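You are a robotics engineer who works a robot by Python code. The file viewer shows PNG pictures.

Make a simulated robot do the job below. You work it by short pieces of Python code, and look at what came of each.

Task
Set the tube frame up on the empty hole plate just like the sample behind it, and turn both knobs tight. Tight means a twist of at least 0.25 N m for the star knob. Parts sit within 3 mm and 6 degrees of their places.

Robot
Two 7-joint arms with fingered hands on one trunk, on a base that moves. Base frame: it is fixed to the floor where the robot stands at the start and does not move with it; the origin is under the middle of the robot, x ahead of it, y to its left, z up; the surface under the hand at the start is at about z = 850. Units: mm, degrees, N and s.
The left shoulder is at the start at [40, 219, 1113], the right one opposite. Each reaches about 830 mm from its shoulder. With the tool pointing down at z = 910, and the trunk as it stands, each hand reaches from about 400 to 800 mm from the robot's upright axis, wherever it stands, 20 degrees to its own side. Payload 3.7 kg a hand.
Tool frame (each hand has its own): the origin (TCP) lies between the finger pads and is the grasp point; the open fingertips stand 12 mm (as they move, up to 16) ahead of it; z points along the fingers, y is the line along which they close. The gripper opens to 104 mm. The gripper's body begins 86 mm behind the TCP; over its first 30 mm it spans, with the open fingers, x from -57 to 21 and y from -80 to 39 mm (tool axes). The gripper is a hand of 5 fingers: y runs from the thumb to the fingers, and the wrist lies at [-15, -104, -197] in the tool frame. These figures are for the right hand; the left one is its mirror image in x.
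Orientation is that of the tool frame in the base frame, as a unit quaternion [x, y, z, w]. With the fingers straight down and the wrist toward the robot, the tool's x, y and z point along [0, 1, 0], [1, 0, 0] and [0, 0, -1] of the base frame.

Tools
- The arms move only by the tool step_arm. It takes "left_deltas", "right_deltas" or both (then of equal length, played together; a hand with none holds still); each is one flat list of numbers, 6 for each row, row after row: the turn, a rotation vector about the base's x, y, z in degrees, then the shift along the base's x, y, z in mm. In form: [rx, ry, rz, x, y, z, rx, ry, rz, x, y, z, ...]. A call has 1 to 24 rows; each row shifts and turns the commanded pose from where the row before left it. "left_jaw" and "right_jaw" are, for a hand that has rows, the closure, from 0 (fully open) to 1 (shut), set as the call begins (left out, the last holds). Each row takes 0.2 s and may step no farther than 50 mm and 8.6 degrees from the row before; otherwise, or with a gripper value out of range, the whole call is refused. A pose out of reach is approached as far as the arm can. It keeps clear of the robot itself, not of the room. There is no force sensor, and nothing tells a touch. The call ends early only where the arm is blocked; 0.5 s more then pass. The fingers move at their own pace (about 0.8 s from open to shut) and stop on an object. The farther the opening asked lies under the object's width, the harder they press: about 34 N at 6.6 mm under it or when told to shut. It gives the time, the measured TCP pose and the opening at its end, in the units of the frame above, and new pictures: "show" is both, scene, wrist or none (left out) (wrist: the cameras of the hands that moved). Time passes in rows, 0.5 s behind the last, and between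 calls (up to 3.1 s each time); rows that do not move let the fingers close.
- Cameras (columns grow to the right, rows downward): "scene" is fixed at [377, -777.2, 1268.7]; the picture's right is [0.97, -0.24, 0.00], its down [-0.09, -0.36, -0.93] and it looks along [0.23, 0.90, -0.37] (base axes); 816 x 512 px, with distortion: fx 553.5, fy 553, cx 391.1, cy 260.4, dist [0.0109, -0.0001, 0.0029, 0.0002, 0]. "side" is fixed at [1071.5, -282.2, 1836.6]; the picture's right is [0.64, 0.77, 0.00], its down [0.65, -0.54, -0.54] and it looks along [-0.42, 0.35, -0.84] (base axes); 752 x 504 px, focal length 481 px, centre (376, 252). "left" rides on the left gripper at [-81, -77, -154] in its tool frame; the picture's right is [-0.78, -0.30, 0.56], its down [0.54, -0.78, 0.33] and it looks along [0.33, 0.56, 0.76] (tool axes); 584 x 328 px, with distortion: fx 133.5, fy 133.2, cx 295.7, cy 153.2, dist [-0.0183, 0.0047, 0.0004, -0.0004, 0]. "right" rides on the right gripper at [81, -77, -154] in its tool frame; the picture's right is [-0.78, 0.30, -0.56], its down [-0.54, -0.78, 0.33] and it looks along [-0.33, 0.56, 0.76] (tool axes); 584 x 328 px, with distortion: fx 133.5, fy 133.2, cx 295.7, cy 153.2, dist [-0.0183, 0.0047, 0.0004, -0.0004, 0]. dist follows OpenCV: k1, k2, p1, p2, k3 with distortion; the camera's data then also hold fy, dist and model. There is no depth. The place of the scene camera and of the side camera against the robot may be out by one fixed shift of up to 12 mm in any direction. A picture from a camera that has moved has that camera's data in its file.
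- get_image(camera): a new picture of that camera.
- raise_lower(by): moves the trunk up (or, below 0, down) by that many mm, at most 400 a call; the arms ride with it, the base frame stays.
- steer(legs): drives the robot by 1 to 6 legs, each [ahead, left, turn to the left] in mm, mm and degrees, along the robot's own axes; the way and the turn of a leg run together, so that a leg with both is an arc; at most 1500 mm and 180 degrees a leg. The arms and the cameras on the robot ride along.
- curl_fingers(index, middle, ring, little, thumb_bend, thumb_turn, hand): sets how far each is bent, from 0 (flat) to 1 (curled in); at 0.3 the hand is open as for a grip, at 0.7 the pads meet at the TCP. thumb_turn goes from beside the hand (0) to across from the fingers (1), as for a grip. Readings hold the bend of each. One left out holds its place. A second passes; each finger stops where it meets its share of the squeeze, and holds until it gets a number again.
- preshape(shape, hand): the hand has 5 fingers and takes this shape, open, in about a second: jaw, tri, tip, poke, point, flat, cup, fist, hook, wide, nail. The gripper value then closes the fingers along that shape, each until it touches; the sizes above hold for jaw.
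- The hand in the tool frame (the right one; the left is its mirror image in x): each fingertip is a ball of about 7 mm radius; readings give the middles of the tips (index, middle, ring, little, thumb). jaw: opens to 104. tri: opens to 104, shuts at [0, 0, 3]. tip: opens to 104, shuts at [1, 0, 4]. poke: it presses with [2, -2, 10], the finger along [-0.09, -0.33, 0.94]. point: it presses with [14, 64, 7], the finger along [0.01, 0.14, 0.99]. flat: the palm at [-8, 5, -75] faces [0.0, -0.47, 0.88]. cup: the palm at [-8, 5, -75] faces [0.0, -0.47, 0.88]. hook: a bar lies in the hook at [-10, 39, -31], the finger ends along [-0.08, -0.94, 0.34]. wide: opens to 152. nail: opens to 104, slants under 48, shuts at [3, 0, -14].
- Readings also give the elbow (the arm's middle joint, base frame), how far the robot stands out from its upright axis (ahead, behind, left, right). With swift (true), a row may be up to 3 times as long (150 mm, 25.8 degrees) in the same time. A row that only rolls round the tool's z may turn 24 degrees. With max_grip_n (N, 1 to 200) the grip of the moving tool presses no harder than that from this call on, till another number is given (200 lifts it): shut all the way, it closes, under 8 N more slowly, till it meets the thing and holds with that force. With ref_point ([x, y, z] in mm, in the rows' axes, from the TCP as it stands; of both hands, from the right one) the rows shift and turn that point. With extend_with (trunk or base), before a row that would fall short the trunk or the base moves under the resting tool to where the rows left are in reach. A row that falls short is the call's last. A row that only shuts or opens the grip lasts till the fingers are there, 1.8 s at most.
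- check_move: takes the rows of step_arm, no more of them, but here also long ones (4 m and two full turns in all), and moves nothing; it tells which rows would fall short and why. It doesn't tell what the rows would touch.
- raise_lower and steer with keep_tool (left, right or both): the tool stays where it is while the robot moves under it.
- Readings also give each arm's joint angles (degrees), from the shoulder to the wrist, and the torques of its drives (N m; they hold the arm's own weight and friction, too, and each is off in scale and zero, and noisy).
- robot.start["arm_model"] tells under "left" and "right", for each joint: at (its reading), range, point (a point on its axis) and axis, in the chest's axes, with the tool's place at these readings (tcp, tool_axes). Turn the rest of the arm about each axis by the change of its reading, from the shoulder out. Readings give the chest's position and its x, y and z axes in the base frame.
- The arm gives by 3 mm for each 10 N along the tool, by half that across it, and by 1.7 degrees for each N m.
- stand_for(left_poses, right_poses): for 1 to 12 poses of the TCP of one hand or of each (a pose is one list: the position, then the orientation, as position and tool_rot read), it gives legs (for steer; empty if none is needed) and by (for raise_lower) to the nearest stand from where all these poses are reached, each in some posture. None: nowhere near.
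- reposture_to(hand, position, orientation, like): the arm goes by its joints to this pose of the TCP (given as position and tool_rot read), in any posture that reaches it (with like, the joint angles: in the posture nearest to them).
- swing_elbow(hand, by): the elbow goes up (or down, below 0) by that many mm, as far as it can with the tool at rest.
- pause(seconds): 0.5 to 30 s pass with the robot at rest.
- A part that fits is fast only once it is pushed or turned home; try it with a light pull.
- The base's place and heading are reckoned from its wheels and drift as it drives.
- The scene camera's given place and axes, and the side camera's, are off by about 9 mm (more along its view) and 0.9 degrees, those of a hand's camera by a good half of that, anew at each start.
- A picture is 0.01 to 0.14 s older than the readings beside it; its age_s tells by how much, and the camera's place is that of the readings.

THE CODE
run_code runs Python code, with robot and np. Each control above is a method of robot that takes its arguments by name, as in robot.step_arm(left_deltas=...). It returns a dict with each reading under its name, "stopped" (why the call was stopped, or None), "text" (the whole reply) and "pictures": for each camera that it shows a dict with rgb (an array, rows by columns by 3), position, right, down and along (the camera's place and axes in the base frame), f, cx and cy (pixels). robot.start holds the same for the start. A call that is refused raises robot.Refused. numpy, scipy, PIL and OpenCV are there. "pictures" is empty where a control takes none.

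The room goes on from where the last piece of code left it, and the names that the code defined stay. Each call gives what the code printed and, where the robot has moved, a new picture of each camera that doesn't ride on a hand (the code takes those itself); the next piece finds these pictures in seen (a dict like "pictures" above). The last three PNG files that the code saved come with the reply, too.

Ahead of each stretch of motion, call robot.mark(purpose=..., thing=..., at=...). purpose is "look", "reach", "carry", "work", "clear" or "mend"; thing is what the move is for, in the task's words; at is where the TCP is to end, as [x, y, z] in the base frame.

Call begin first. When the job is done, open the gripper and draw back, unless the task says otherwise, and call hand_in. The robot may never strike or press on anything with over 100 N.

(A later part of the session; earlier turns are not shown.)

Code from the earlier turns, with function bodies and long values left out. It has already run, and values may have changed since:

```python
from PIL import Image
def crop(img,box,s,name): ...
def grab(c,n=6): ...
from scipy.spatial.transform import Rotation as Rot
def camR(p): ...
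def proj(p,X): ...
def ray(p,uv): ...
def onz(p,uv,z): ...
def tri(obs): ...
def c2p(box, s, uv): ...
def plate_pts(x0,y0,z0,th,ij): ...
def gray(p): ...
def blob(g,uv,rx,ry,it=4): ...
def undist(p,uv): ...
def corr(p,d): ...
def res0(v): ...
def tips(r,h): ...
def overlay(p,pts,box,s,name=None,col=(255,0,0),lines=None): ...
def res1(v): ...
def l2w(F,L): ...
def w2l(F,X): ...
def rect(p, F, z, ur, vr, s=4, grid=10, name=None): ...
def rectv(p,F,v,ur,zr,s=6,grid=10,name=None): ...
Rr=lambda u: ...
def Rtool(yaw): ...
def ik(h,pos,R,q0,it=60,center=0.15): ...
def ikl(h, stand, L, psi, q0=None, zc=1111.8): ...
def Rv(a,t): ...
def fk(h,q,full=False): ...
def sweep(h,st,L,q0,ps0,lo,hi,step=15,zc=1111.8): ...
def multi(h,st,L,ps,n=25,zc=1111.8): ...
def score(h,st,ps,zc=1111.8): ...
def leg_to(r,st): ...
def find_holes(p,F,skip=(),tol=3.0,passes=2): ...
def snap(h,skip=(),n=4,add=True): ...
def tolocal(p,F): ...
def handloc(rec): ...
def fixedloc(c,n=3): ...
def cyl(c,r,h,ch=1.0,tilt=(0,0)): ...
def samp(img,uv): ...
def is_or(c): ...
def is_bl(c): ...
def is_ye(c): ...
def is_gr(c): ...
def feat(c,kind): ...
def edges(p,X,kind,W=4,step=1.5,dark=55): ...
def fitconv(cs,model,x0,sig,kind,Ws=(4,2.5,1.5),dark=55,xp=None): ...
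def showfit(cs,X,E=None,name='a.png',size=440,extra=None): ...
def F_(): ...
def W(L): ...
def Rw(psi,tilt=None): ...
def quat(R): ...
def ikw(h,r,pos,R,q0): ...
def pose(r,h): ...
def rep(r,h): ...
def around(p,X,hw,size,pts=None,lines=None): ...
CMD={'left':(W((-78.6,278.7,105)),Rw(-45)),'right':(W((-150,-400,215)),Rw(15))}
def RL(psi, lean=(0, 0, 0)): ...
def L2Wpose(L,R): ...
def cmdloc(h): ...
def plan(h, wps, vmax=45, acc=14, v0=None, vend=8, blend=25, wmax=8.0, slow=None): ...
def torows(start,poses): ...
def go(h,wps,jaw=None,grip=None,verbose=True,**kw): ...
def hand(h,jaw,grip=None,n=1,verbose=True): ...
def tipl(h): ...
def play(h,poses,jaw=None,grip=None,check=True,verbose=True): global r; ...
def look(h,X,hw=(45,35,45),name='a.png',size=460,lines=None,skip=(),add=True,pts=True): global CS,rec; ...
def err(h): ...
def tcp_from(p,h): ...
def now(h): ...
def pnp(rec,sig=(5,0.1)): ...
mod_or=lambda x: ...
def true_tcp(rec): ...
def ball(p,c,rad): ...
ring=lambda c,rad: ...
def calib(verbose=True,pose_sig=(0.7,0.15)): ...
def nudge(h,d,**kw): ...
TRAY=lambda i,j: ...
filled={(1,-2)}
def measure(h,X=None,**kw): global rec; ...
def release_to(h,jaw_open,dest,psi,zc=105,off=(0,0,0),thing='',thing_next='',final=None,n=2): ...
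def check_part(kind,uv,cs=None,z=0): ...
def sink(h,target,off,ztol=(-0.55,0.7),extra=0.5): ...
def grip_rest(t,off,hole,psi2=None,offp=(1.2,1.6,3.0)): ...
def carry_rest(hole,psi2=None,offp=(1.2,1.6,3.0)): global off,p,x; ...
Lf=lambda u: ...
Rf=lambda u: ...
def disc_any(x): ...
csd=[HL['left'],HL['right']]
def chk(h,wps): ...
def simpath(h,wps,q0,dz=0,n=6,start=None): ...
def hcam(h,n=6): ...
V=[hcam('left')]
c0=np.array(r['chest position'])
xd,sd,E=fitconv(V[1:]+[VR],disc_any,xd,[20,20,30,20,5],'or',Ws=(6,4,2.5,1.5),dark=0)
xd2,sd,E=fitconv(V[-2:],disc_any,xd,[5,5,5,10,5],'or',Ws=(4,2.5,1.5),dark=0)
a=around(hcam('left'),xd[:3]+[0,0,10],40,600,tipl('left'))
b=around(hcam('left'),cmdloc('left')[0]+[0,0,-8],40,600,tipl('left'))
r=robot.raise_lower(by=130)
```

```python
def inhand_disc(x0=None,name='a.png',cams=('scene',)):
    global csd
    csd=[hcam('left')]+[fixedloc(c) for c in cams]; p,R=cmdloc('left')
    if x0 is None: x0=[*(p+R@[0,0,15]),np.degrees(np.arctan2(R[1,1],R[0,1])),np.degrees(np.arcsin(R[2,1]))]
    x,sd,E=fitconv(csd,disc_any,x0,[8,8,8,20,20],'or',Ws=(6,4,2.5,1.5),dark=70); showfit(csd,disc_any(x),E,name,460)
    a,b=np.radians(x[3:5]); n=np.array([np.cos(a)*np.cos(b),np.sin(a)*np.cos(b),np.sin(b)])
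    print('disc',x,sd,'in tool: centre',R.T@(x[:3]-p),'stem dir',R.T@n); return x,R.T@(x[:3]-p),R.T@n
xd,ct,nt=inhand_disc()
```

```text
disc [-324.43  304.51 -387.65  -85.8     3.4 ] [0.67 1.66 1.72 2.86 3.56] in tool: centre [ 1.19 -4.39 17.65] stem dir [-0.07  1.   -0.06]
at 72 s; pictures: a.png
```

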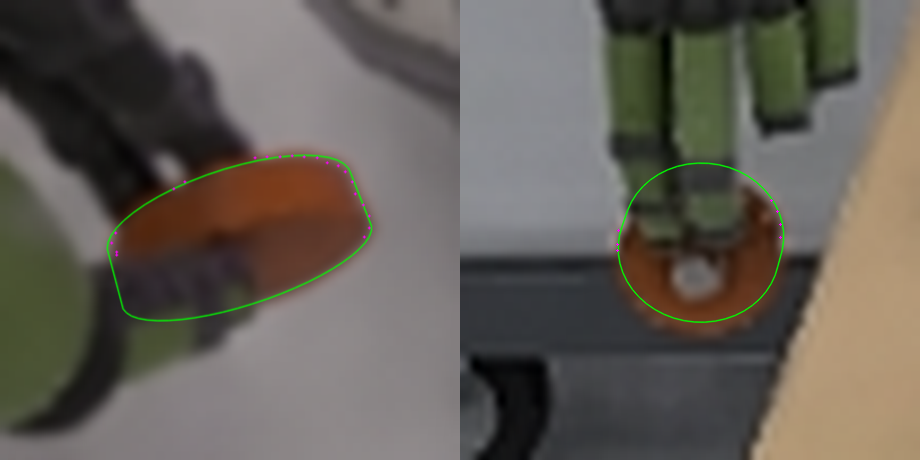

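```python
def tilted(psi,beta):
    R=RL(psi); return R@Rot.from_rotvec([np.radians(beta),0,0]).as_matrix()
print(tilted(0,45))
piv_t=np.array([0.5,3.5,44.0])
for hole,psi,beta in [((50,100),-30,45),((50,100),-45,50),((50,100),-30,55),((-50,100),0,50),((-50,100),-15,55)]:
    R=tilted(psi,beta); dr=np.array([np.cos(np.radians(psi)),np.sin(np.radians(psi)),0]); pv=np.array([*hole,0])-25*dr
    tcp=pv-R@piv_t
    wps=[((-290,390,-200),RL(-80)),((-265,400,110),RL(-72)),((-80,260,125),RL(-50)),(tcp+[0,0,85],R),(tcp,R)]
    print(hole,psi,beta,tcp,chk('left',wps).split('\n')[0]); q=simpath('left',wps,r['left_joint angles'])
```

```text
[[ 0.    0.71 -0.71]
 [ 1.    0.    0.  ]
 [ 0.   -0.71 -0.71]]
(50, 100) -30 45 [52.9  97.75 33.59] left hand would fall short: row 4, 5 (row 4: joint 1, 2 at its end (1 is at the shoulder); short by 75.0 mm and 17.0 degrees; another posture of the arm reaches the last pose; with extend_with the robot looks for a place from which the rows are in reach)
[-290  390 -200] q [   5.   98.  -65.  108.  149.  -32. -124.] emax 0.0 min margin 14 elbow [-437.  531.  251.]
[-265  400  110] q [ 77. 118. -66. 120. 136. -84. -68.] emax 0.0 min margin 19 elbow [-573.  502.  263.]
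[-80 260 125] q [ 78.  76. -57. 118. 103. -74.  -8.] emax 0.0 min margin 21 elbow [-352.  518.  217.]
[ 53.  98. 119.] q [ 103.    6.  -96.   40.  103. -105.    5.] emax 0.0 min margin 10 elbow [-133.  226.  294.]
[53. 98. 34.] q [ 94.   8. -95.  46.  98. -97.   8.] emax 0.0 min margin 11 elbow [-127.  240.  247.]
(50, 100) -45 50 [54.21 95.08 30.96] left hand would fall short: row 4, 5 (row 4: joint 1, 2 at its end (1 is at the shoulder); short by 86.0 mm and 20.0 degrees; another posture of the arm reaches the last pose; with extend_with the robot looks for a place from which the rows are in reach)
[-290  390 -200] q [   5.   98.  -65.  108.  149.  -32. -124.] emax 0.0 min margin 14 elbow [-437.  531.  251.]
[-265  400  110] q [ 77. 118. -66. 120. 136. -84. -68.] emax 0.0 min margin 19 elbow [-573.  502.  263.]
[-80 260 125] q [ 78.  76. -57. 118. 103. -74.  -8.] emax 0.0 min margin 21 elbow [-352.  518.  217.]
[ 54.  95. 116.] q [ 102.   -2.  -98.   30.  100. -109.  -14.] emax 0.0 min margin 6 elbow [-133.  183.  287.]
[54. 95. 31.] q [  93.    1.  -96.   37.   95. -102.  -10.] emax 0.0 min margin 7 elbow [-126.  199.  241.]
(50, 100) -30 55 [57.57 95.05 28.1 ] left hand would fall short: row 4, 5 (row 4: joint 1, 2 at its end (1 is at the shoulder); short by 91.0 mm and 25.0 degrees; no clear posture reaches the last pose from here; it does with the base 100.0 mm ahead and 0.0 to the left; it does with the tool turned by [-11.0, -11.0, 0.0] degrees about the base axes; with extend_with the robot looks for a place from which the rows are in reach)
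[-290  390 -200] q [   5.   98.  -65.  108.  149.  -32. -124.] emax 0.0 min margin 14 elbow [-437.  531.  251.]
[-265  400  110] q [ 77. 118. -66. 120. 136. -84. -68.] emax 0.0 min margin 19 elbow [-573.  502.  263.]
[-80 260 125] q [ 78.  76. -57. 118. 103. -74.  -8.] emax 0.0 min margin 21 elbow [-352.  518.  217.]
[ 58.  95. 113.] q [  99.  -13.  -99.    3.   97. -114.  -15.] emax 11.8 min margin 1 elbow [-142.  122.  269.]
[58. 95. 28.] q [  90.  -14.  -87.    3.   82. -107.  -15.] emax 13.5 min margin 1 elbow [-140.  119.  227.]
(-50, 100) 0 50 [-43.54  99.5   30.96] left hand would fall short: row 4, 5 (row 4: joint 1, 2 at its end (1 is at the shoulder); short by 32.0 mm and 13.0 degrees; another posture of the arm reaches the last pose; with extend_with the robot looks for a place from which the rows are in reach)
[-290  390 -200] q [   5.   98.  -65.  108.  149.  -32. -124.] emax 0.0 min margin 14 elbow [-437.  531.  251.]
[-265  400  110] q [ 77. 118. -66. 120. 136. -84. -68.] emax 0.0 min margin 19 elbow [-573.  502.  263.]
[-80 260 125] q [ 78.  76. -57. 118. 103. -74.  -8.] emax 0.0 min margin 21 elbow [-352.  518.  217.]
[-44. 100. 116.] q [ 106.   25.  -97.   77.  114. -101.   52.] emax 0.0 min margin 14 elbow [-158.  330.  304.]
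[-44. 100.  31.] q [ 97.  26. -98.  80. 107. -94.  53.] emax 0.0 min margin 15 elbow [-151.  336.  257.]
(-50, 100) -15 55 [-41.4   97.18  28.1 ] left hand would fall short: row 4, 5 (row 4: joint 1, 2 at its end (1 is at the shoulder); short by 47.0 mm and 18.0 degrees; another posture of the arm reaches the last pose; with extend_with the robot looks for a place from which the rows are in reach)
[-290  390 -200] q [   5.   98.  -65.  108.  149.  -32. -124.] emax 0.0 min margin 14 elbow [-437.  531.  251.]
[-265  400  110] q [ 77. 118. -66. 120. 136. -84. -68.] emax 0.0 min margin 19 elbow [-573.  502.  263.]
[-80 260 125] q [ 78.  76. -57. 118. 103. -74.  -8.] emax 0.0 min margin 21 elbow [-352.  518.  217.]
[-41.  97. 113.] q [ 106.   18. -101.   68.  116. -105.   35.] emax 0.0 min margin 9 elbow [-146.  293.  305.]
[-41.  97.  28.] q [  97.   19. -101.   71.  110.  -98.   36.] emax 0.0 min margin 11 elbow [-139.  299.  257.]
at 72 s; pictures: scene, side
```

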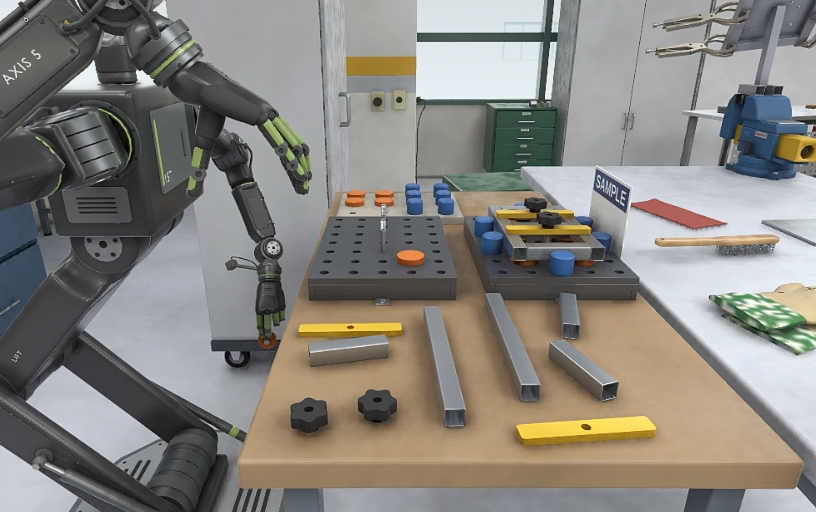

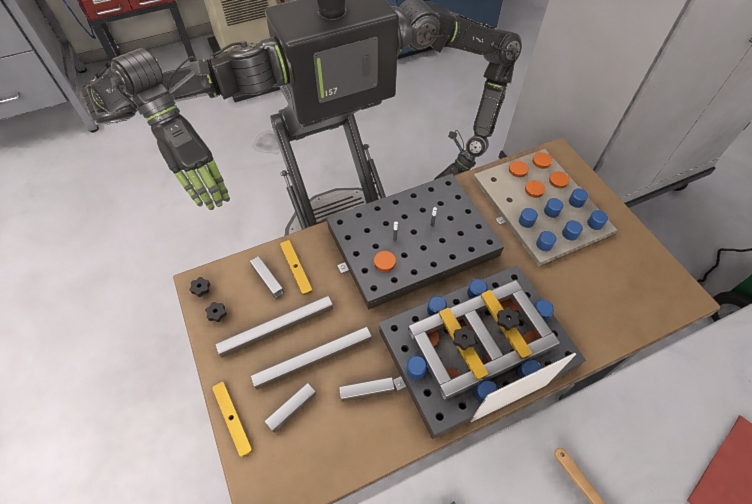

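```python
hole,psi,beta=(50,100),-30,42
R=tilted(psi,beta); dr=np.array([np.cos(np.radians(psi)),np.sin(np.radians(psi)),0]); pv=np.array([*hole,0])-25*dr; tcp=pv-R@piv_t
for u1,v1,p1,u2,v2,p2 in [(-250,200,-85,-245,300,-85),(-250,250,-85,-245,350,-85),(-250,100,-85,-245,300,-85),(-250,300,-85,-245,400,-85),(-250,150,-85,-245,0,-85),(-250,50,-85,-240,-50,-85),(-250,200,-100,-245,330,-100),(-250,200,-110,-245,330,-120)]:
    wps=[((u1,v1,-250),RL(p1)),((u2,v2,0),RL(p2)),((u2+10,v2,110),RL(p2)),((-80,min(v2,260),125),RL(-55)),(tcp+[0,0,85],R),(tcp,R)]
    print((u1,v1,p1,u2,v2,p2),chk('left',wps).split('\n')[0][:170])
```

```text
(-250, 200, -85, -245, 300, -85) every row is in reach
(-250, 250, -85, -245, 350, -85) every row is in reach
(-250, 100, -85, -245, 300, -85) every row is in reach
(-250, 300, -85, -245, 400, -85) every row is in reach
(-250, 150, -85, -245, 0, -85) every row is in reach
(-250, 50, -85, -240, -50, -85) every row is in reach
(-250, 200, -100, -245, 330, -100) every row is in reach
(-250, 200, -110, -245, 330, -120) every row is in reach
at 72 s; pictures: scene, side
```

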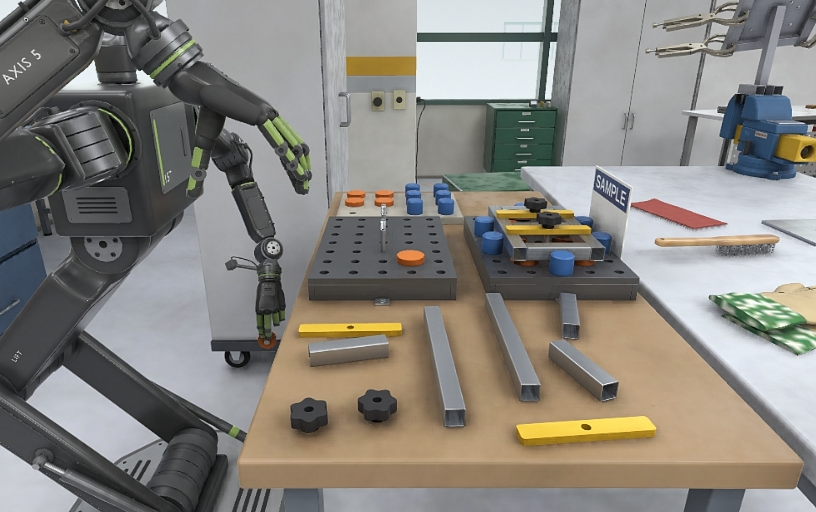

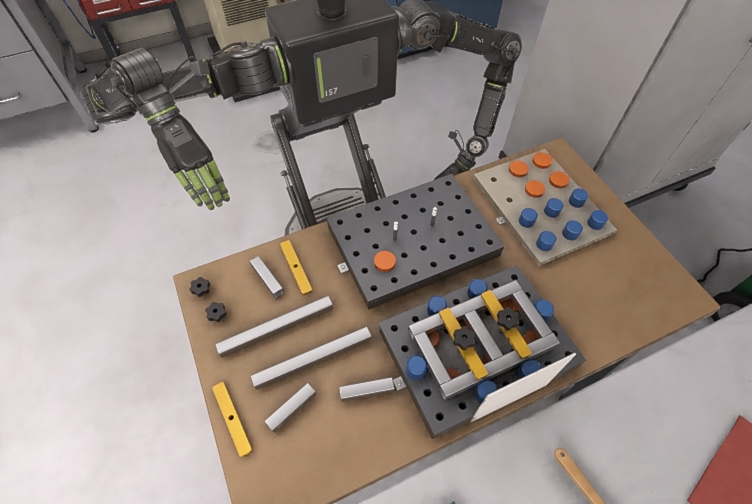

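```python
robot.mark(purpose='mend',thing='fallen orange rest',at=W(tcp).tolist())
wps=[((-250,240,-250),RL(-85)),((-245,330,0),RL(-85)),((-240,330,120),RL(-82)),((-80,250,130),RL(-55)),(tcp+[0,0,85],R),(tcp+[0,0,22],R)]
ps=plan('left',wps,blend=60,vmax=40,acc=10,vend=5); print(len(ps))
n1=int(np.argmin([np.linalg.norm(p-W((-170,295,125))) for p,_ in ps]))+1; print(n1)
print(chk('left',wps).split('\n')[0])
play('left',ps[:n1]); print(w2l(F_(),r['left_elbow']),r['left_fingertips'])
play('left',ps[n1:]); print(w2l(F_(),r['left_elbow']),r['left_fingertips'])
p,off=measure('left',tcp+[0,0,10],hw=(35,35,45),add=False)
p_,R_=cmdloc('left'); x0=[*(p+R_@[0.5,-2.5,18.5]),psi,-beta]
xd,sd,E=fitconv(CS,disc_any,x0,[8,8,8,20,20],'or',Ws=(6,4,2.5,1.5),dark=55); showfit(CS,disc_any(xd),E,'b.png',460); print(x0,xd,sd)
```

```text
28
16
every row is in reach
left t 76.0 stop None pos [-181.75  303.58  124.93] psi -72.13 z-lean [ 0.03 -0.11] gap 3.4 q [ 48.  99. -31. 124. 130. -74. -44.] bend [0.67, 0.68, 1.0, 1.0, 0.67, 1.0]
   rows 16 err [-0.3   2.85  1.27]
[[-459.06  531.78  261.23]] [[-10.0, 7.8, 5.4], [8.4, 8.5, 4.1], [24.6, -4.2, -65.0], [37.0, -4.5, -70.1], [-0.9, -13.1, 2.2]]
left t 79.5 stop None pos [54.24 97.89 59.73] psi -30.21 z-lean [-33.07  19.  ] gap 3.4 q [  92.   12.  -83.   52.   88. -102.   11.] bend [0.67, 0.68, 1.0, 1.0, 0.67, 1.0]
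   rows 12 err [ 2.9  -0.75  2.69]
[[-128.73  260.84  241.13]] [[-10.0, 7.8, 5.4], [8.4, 8.5, 4.1], [24.6, -4.2, -65.0], [37.0, -4.5, -70.1], [-0.9, -13.1, 2.2]]
  true [54.16 98.79 61.44] off [2.82 0.15 4.4 ] holes 25
[np.float64(42.07996195160491), np.float64(106.3436867515525), np.float64(49.369315981292814), -30, -42] [ 39.66 106.51  47.19 -25.81 -39.52] [0.37 0.48 0.83 2.04 1.21]
at 80 s; pictures: scene, side, a.png, b.png
```

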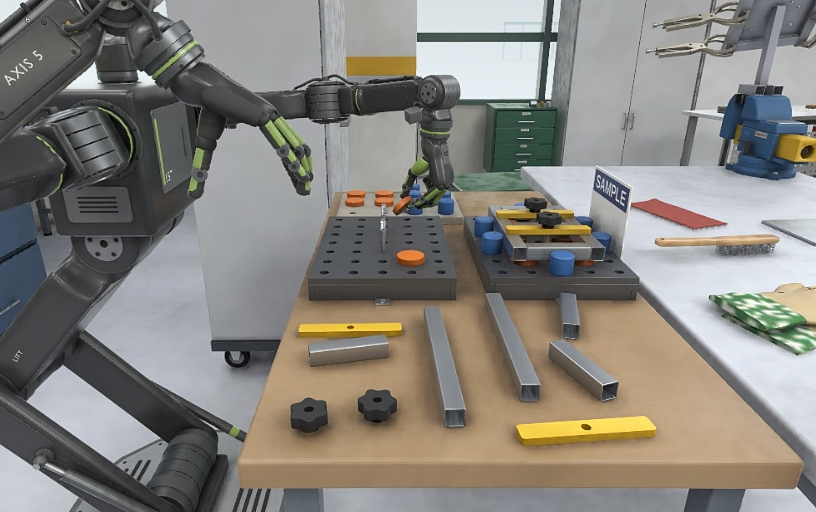

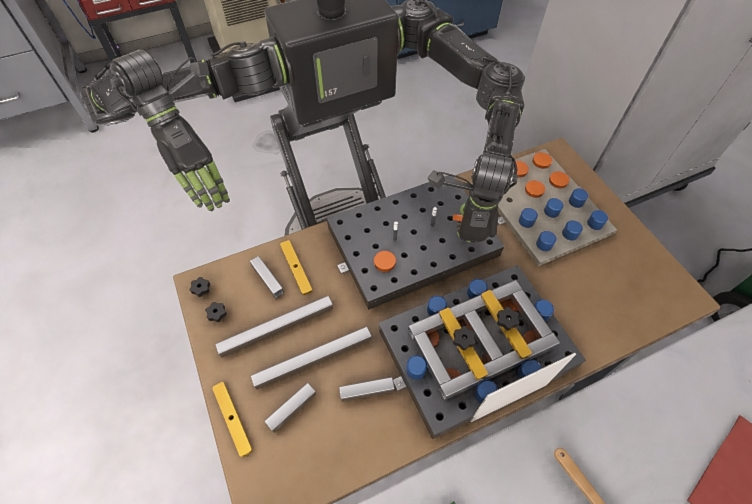

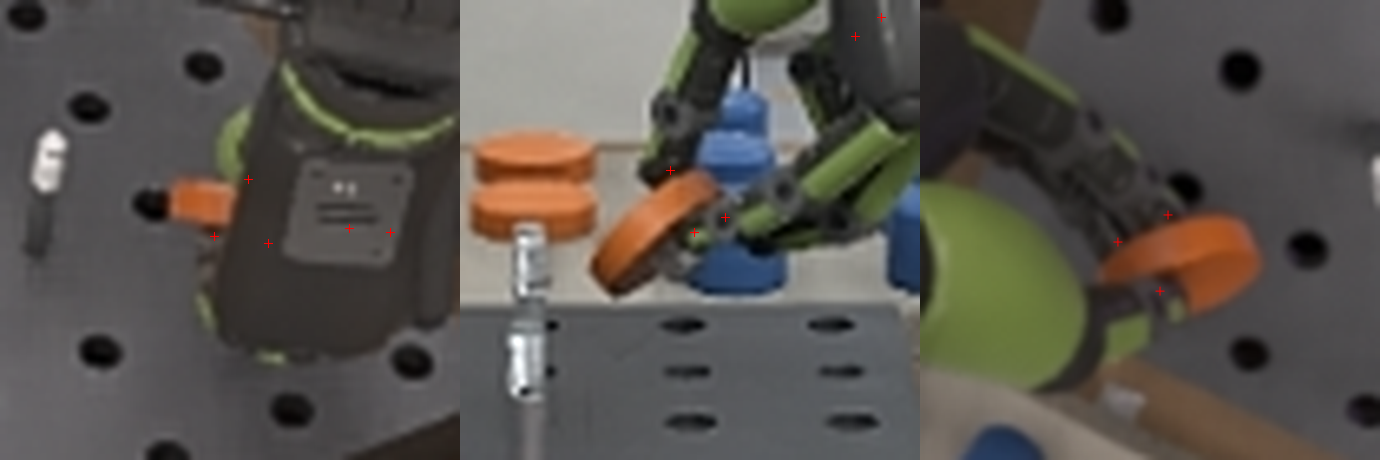

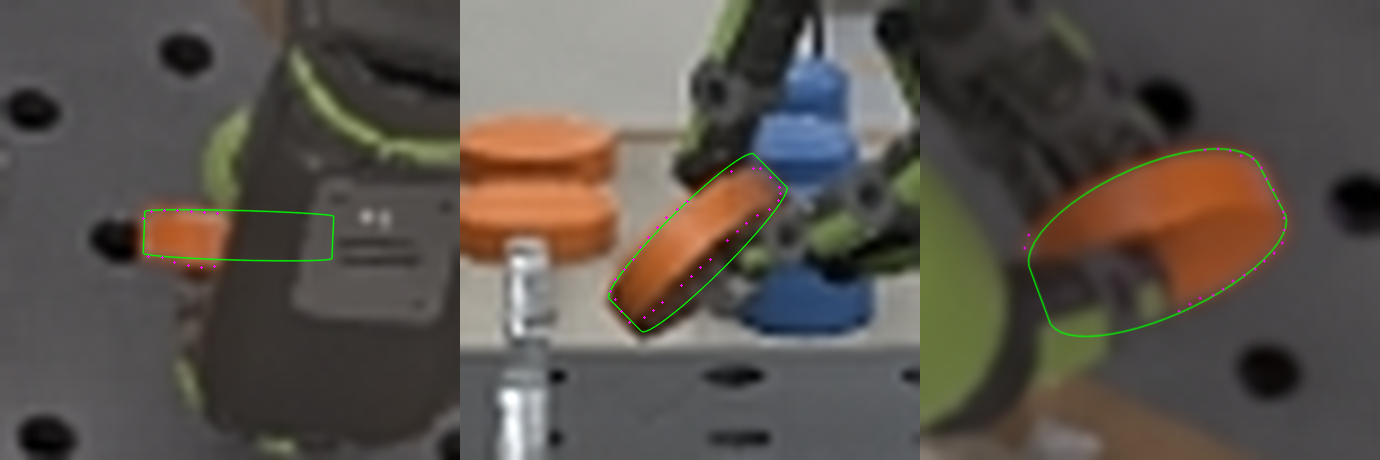

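```python
a_,b_=np.radians(xd[3:5]); n_=np.array([np.cos(a_)*np.cos(b_),np.sin(a_)*np.cos(b_),np.sin(b_)])
d_=-(np.array([0,0,1.])-n_[2]*n_); d_/=np.linalg.norm(d_); pv=xd[:3]+6*n_+25*d_
hd=np.array([np.cos(a_),np.sin(a_),0]); want=np.array([50,100,0.])-25.7*hd; print(pv,want)
nudge('left',want-pv+[0,0,-0.3],vend=3,acc=5)
hand('left',0.56); print(r['left_fingertips'])
p,off=measure('left',(50,100,15),hw=(35,30,45),add=False)
```

```text
[ 29.51 111.42  24.09] [ 26.86 111.19   0.  ]
left t 80.8 stop None pos [50.03 97.02 34.03] psi -30.30 z-lean [-33.15  19.19] gap 3.5 q [  90.   13.  -83.   55.   87. -100.   12.] bend [0.67, 0.68, 1.0, 1.0, 0.67, 1.0]
   rows 4 err [ 1.33 -1.4   1.38]
left t 82.3 stop None pos [49.05 98.   32.63] psi -30.37 z-lean [-33.18  19.04] gap 46.4 q [  90.   13.  -83.   55.   87. -100.   12.] bend [0.52, 0.52, 0.95, 0.97, 0.54, 1.0]
   rows 1 err [ 0.35 -0.41 -0.02]
[[-9.0, 30.5, 3.9], [8.8, 31.4, 3.1], [25.4, -6.9, -56.5], [37.4, -6.5, -63.1], [0.5, -30.9, 2.7]]
  true [50.13 98.   35.57] off [ 1.43 -0.41  2.91] holes 21
at 82 s; pictures: scene, side, a.png
```

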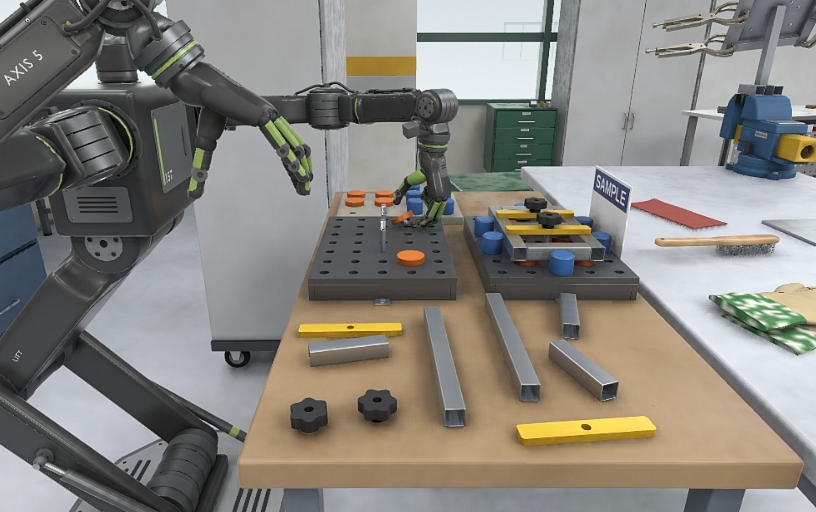

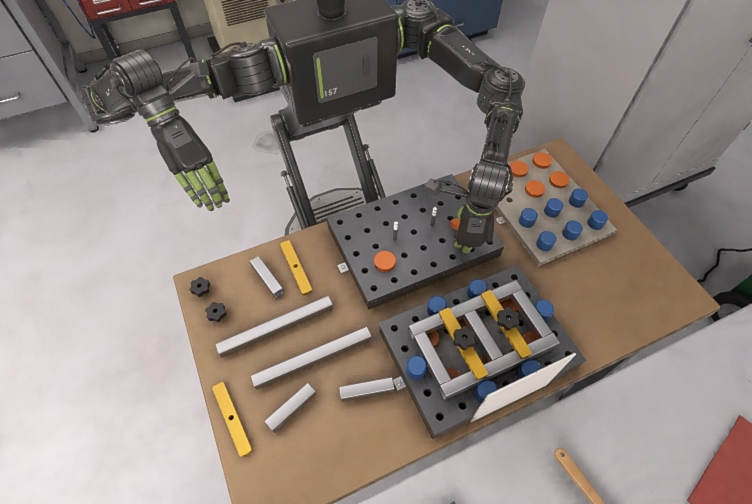

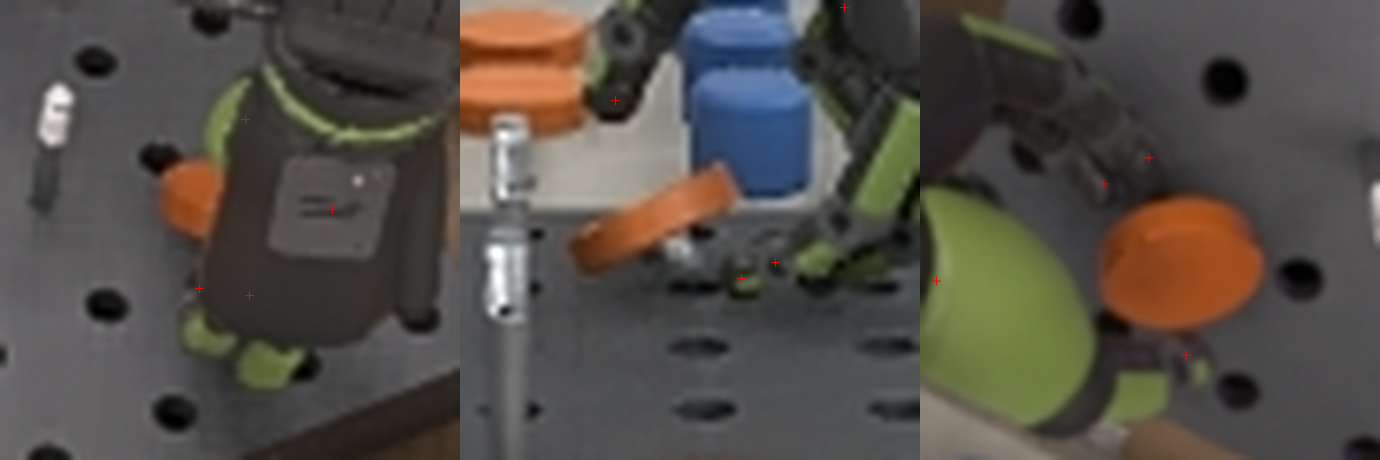

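```python
CS=[fixedloc('side',6),fixedloc('scene',6),CS[2]]
xd,sd,E=fitconv(CS,disc_any,[42,104,18,-26,-60],[8,8,8,20,20],'or',Ws=(5,4,2.5,1.5),dark=50); print(xd,sd)
def disc_geo(xd):
    a_,b_=np.radians(xd[3:5]); n_=np.array([np.cos(a_)*np.cos(b_),np.sin(a_)*np.cos(b_),np.sin(b_)])
    d_=-(np.array([0,0,1.])-n_[2]*n_); d_/=np.linalg.norm(d_); return n_,d_
n_,d_=disc_geo(xd); print('pivot',xd[:3]+6*n_+25*d_,'stem base',xd[:3]+6*n_,'tip12',xd[:3]+18*n_)
showfit(CS,disc_any(xd),E,'b.png',460,extra=[ring((50,100,0),8),np.array([xd[:3]+6*n_,xd[:3]+18*n_])])
q=dict(CS[1]); q['rgb']=np.clip((q['rgb'].astype(float)-20)*1.8,0,255).astype(np.uint8)
Image.fromarray(np.hstack([around(q,(50,100,10),20,700),around(q,(50,100,10),20,700,None,[ring((50,100,0),8),ring((50,150,0),8)])])).save('a.png')
```

```text
[ 38.44 104.9   18.87 -30.11 -59.63] [0.19 0.3  0.32 1.2  0.61]
pivot [ 22.41 114.2    1.05] stem base [ 41.07 103.38  13.69] tip12 [ 46.32 100.34   3.34]
at 82 s; pictures: b.png, a.png
```

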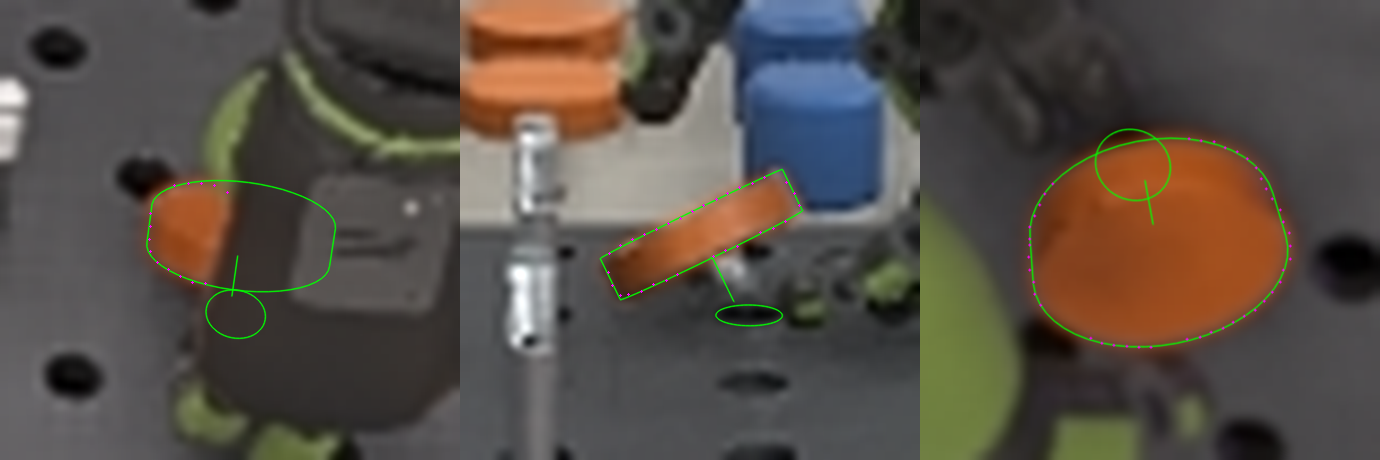

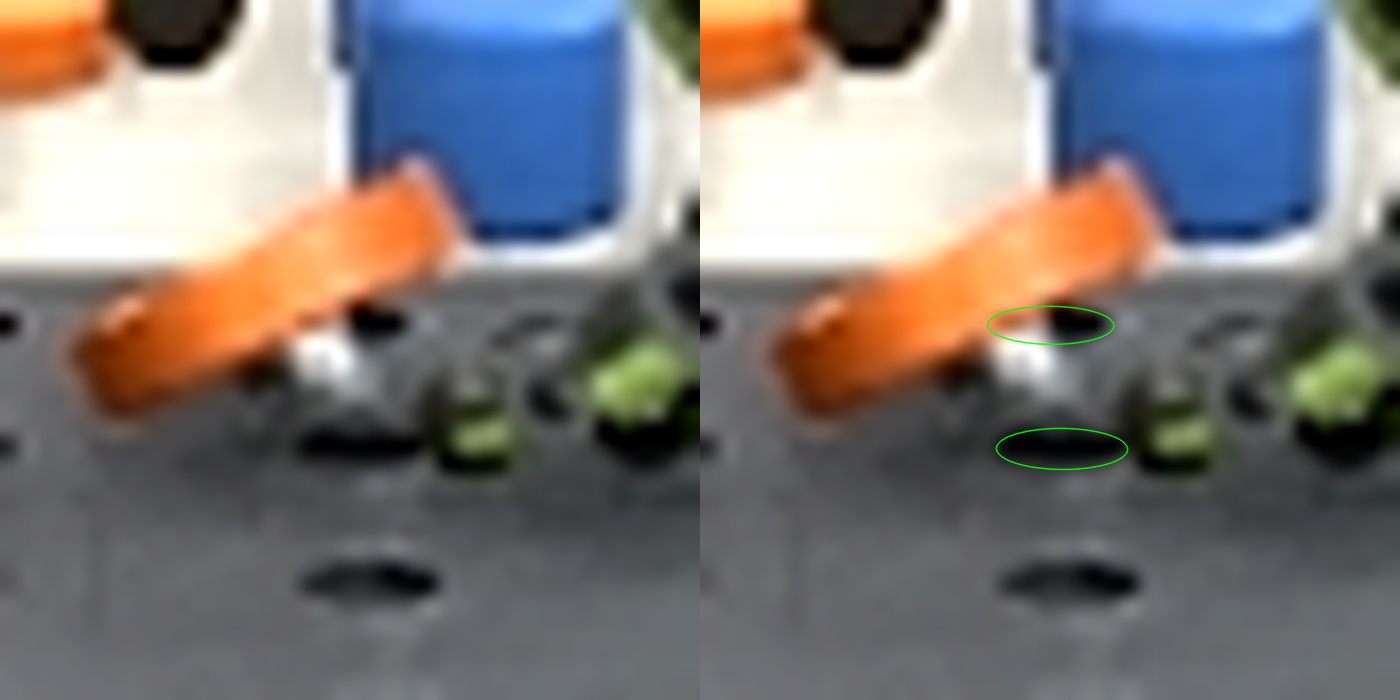

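```python
robot.mark(purpose='mend',thing='orange rest',at=W((50,100,13)).tolist())
p0,R0=cmdloc('left'); hd=np.array([0.866,-0.5,0])
go('left',[(p0+hd*9+[0,0,8],R0),(p0+hd*9+[0,0,24],tilted(-28,32))],acc=6,v0=3,vend=12,blend=6,verbose=False)
go('left',[((49,99.5,52),tilted(-22,8)),((49,99.5,40),RL(-20))],jaw=0.2,acc=8,vend=5,blend=8); print(r['left_fingertips'])
p,off=measure('left',(50,100,20),hw=(35,30,45),add=True)
xd,sd,E=fitconv(CS,disc_any,xd,[8,8,8,20,20],'or',Ws=(5,4,2.5,1.5),dark=50); print(xd,sd)
```

```text
left t 85.2 stop None pos [49.33 98.9  40.23] psi -20.13 z-lean [ 0.08 -0.08] gap 85.0 q [ 86.  40. -82. 105.  61. -70.  48.] bend [0.38, 0.38, 0.95, 0.96, 0.37, 0.98]
   rows 6 err [ 0.33 -0.6   0.23]
[[-9.1, 47.7, 4.4], [8.9, 49.1, 3.5], [25.4, -6.9, -56.5], [37.2, -8.9, -61.9], [-0.2, -50.3, 2.9]]
  true [50.32 98.95 41.34] off [ 1.32 -0.55  1.34] holes 25
[ 38.53 104.81  18.82 -30.18 -59.46] [0.2  0.2  0.23 1.41 0.76]
at 85 s; pictures: scene, side, a.png
```

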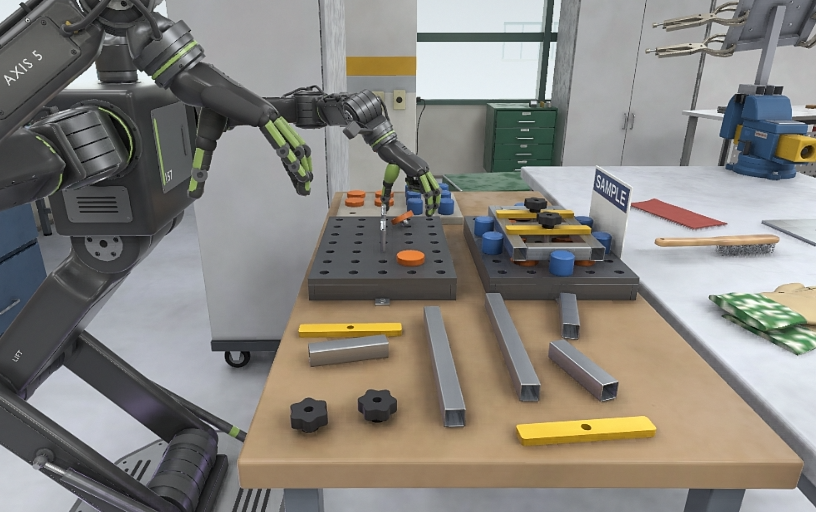

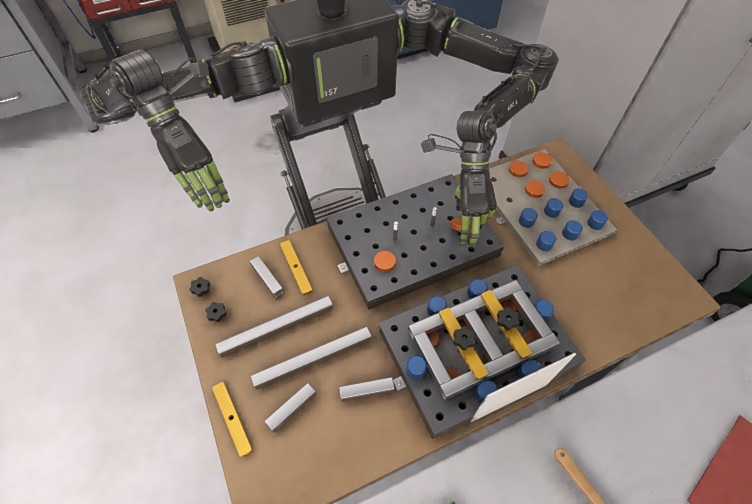

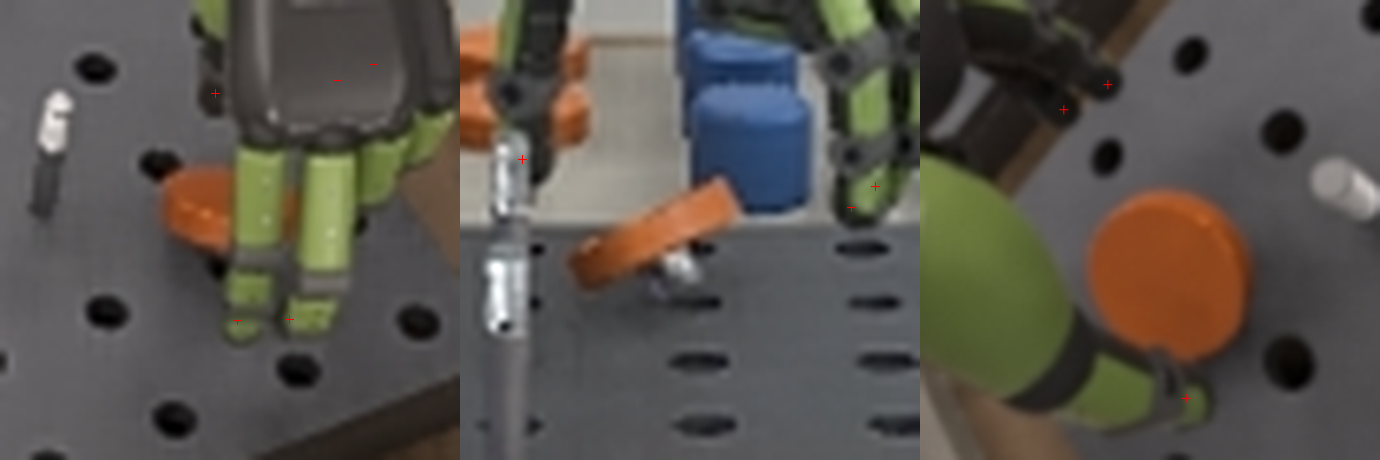

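```python
hd=np.array([np.cos(np.radians(-20)),np.sin(np.radians(-20)),0]); R0=cmdloc('left')[1]
base=np.array([50,100,13.8])-off-[0,0,0.5]
go('left',[(base,R0),(base+hd*11.5,R0)],vend=2,acc=4,blend=4,slow=7)
p,off=measure('left',(50,100,15),hw=(35,30,45),add=False)
xd,sd,E=fitconv(CS,disc_any,[46,101,14,-26,-70],[8,8,8,30,30],'or',Ws=(6,4,2.5,1.5),dark=50); print(xd,sd); showfit(CS,disc_any(xd),E,'b.png',460);
```

```text
left t 87.3 stop None pos [60.51 96.41 13.83] psi -20.13 z-lean [0. 0.] gap 84.0 q [ 83.  39. -83. 102.  58. -67.  48.] bend [0.38, 0.38, 0.95, 0.96, 0.38, 0.98]
   rows 8 err [ 1.02 -0.21  1.87]
  true [60.72 96.69 14.36] off [1.24 0.07 2.4 ] holes 22
[ 49.95  99.32   6.99 -73.21 -90.67] [0.21 0.22 0.23 4.85 0.72]
at 87 s; pictures: scene, side, a.png, b.png
```

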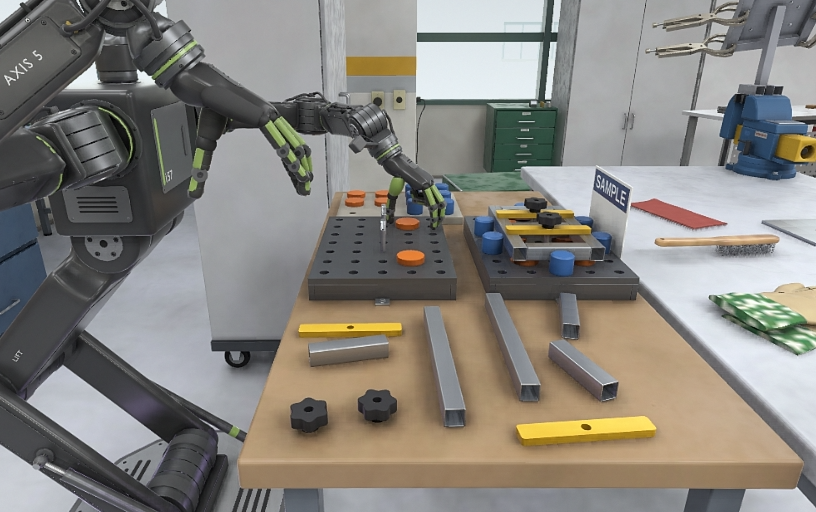

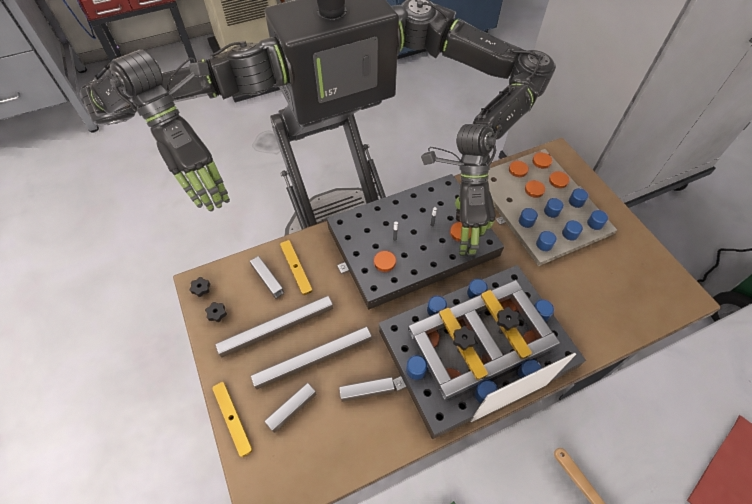

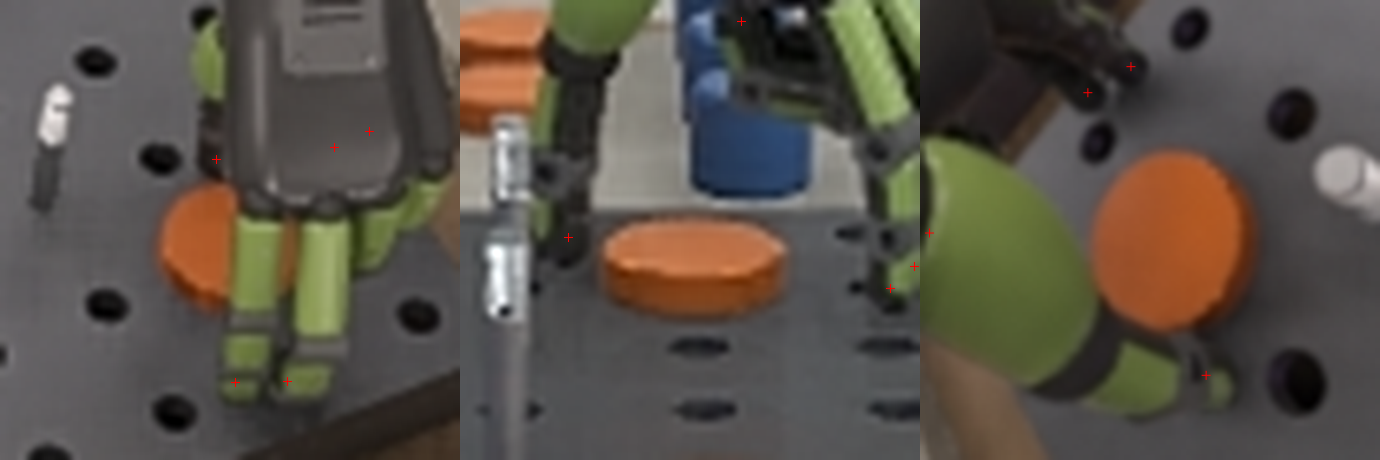

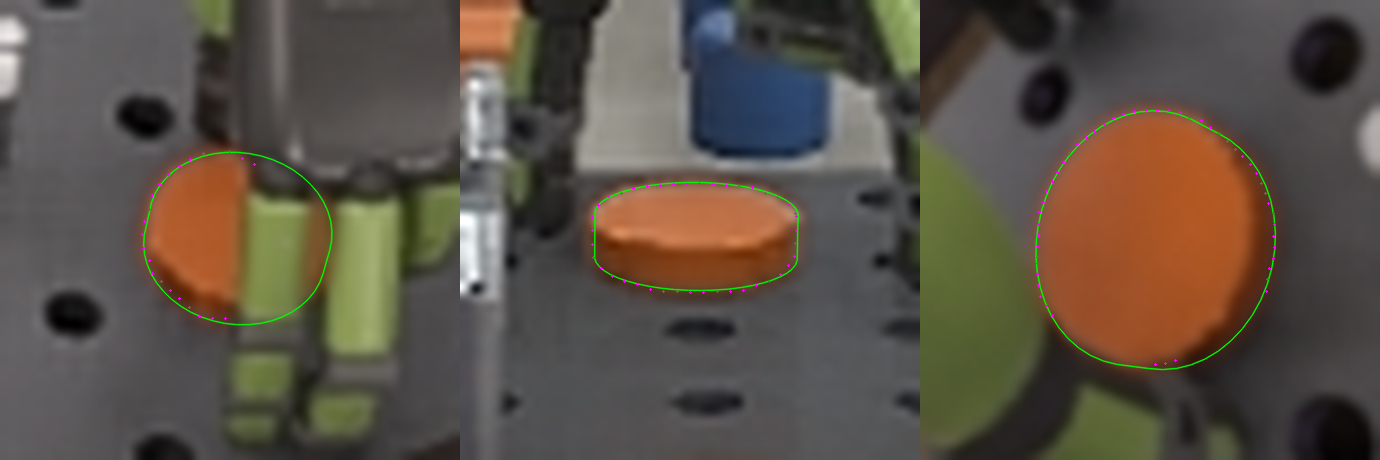

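```python
filled.add((1,2))
t=TRAY(1,1); p0,R0=cmdloc('left')
robot.mark(purpose='reach',thing='orange rest',at=W((t[0],t[1],-10)).tolist())
d=np.array([t[0],t[1],5])-[0,0.7,0.3]
ps=plan('left',[((p0[0],p0[1],62),R0),((d[0],d[1],62),RL(-45)),(d,RL(-45))],v0=8,vend=4,blend=30,acc=12)
play('left',ps[:3],verbose=False) if False else None
play('left',ps,jaw=0.43)
p,off=measure('left',(t[0],t[1],-5),hw=(35,30,40))
```

```text
left t 90.5 stop None pos [ -3.27 353.94   6.73] psi -45.19 z-lean [0. 0.] gap 59.5 q [ 76.  76. -76.  96. 105. -58. -31.] bend [0.47, 0.47, 0.95, 0.96, 0.47, 1.0]
   rows 11 err [-0.67 -0.06  2.03]
  true [ -2.95 354.61   7.51] off [-0.35  0.61  2.81] holes 13
at 91 s; pictures: scene, side, a.png
```

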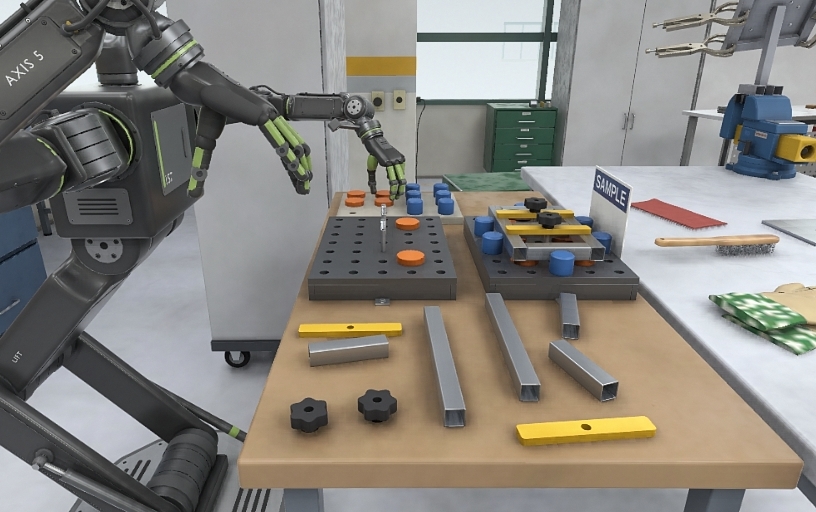

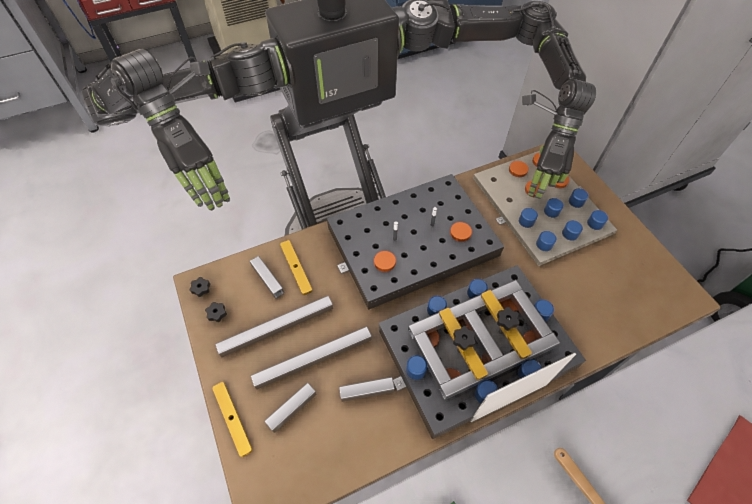

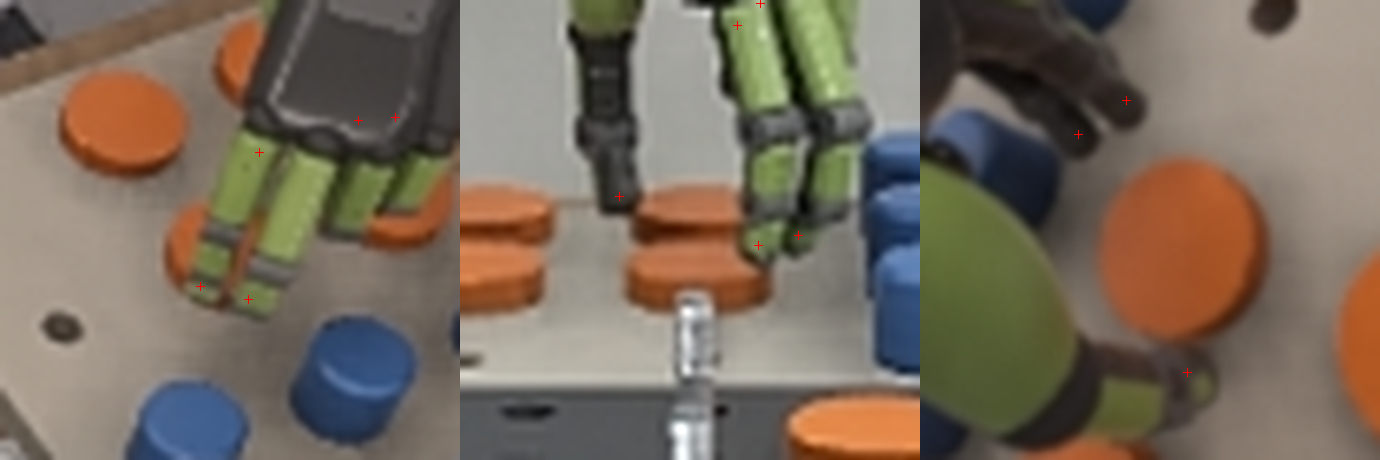

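```python
p,off=sink('left',(t[0],t[1],-10.1),off,ztol=(-0.7,0.6))
hand('left',1.0,grip=8,n=3,verbose=False); print('  gap',r['left_finger_gap'],r['left_bend'],r['left_fingertips'])
p,off=measure('left',(t[0],t[1],-10),hw=(30,25,36))
```

```text
true [ -2.06 354.6  -10.65] off [0.2  0.5  2.76] holes 11
  gap 43.5 [0.54, 0.55, 0.96, 0.97, 0.51, 1.0] [[-9.3, 26.9, 4.1], [8.5, 27.6, 3.4], [25.3, -6.9, -56.8], [35.3, -7.8, -63.4], [0.2, -33.2, 3.0]]
  true [ -1.76 354.48 -10.47] off [0.49 0.39 2.94] holes 11
at 93 s; pictures: scene, side, a.png
```

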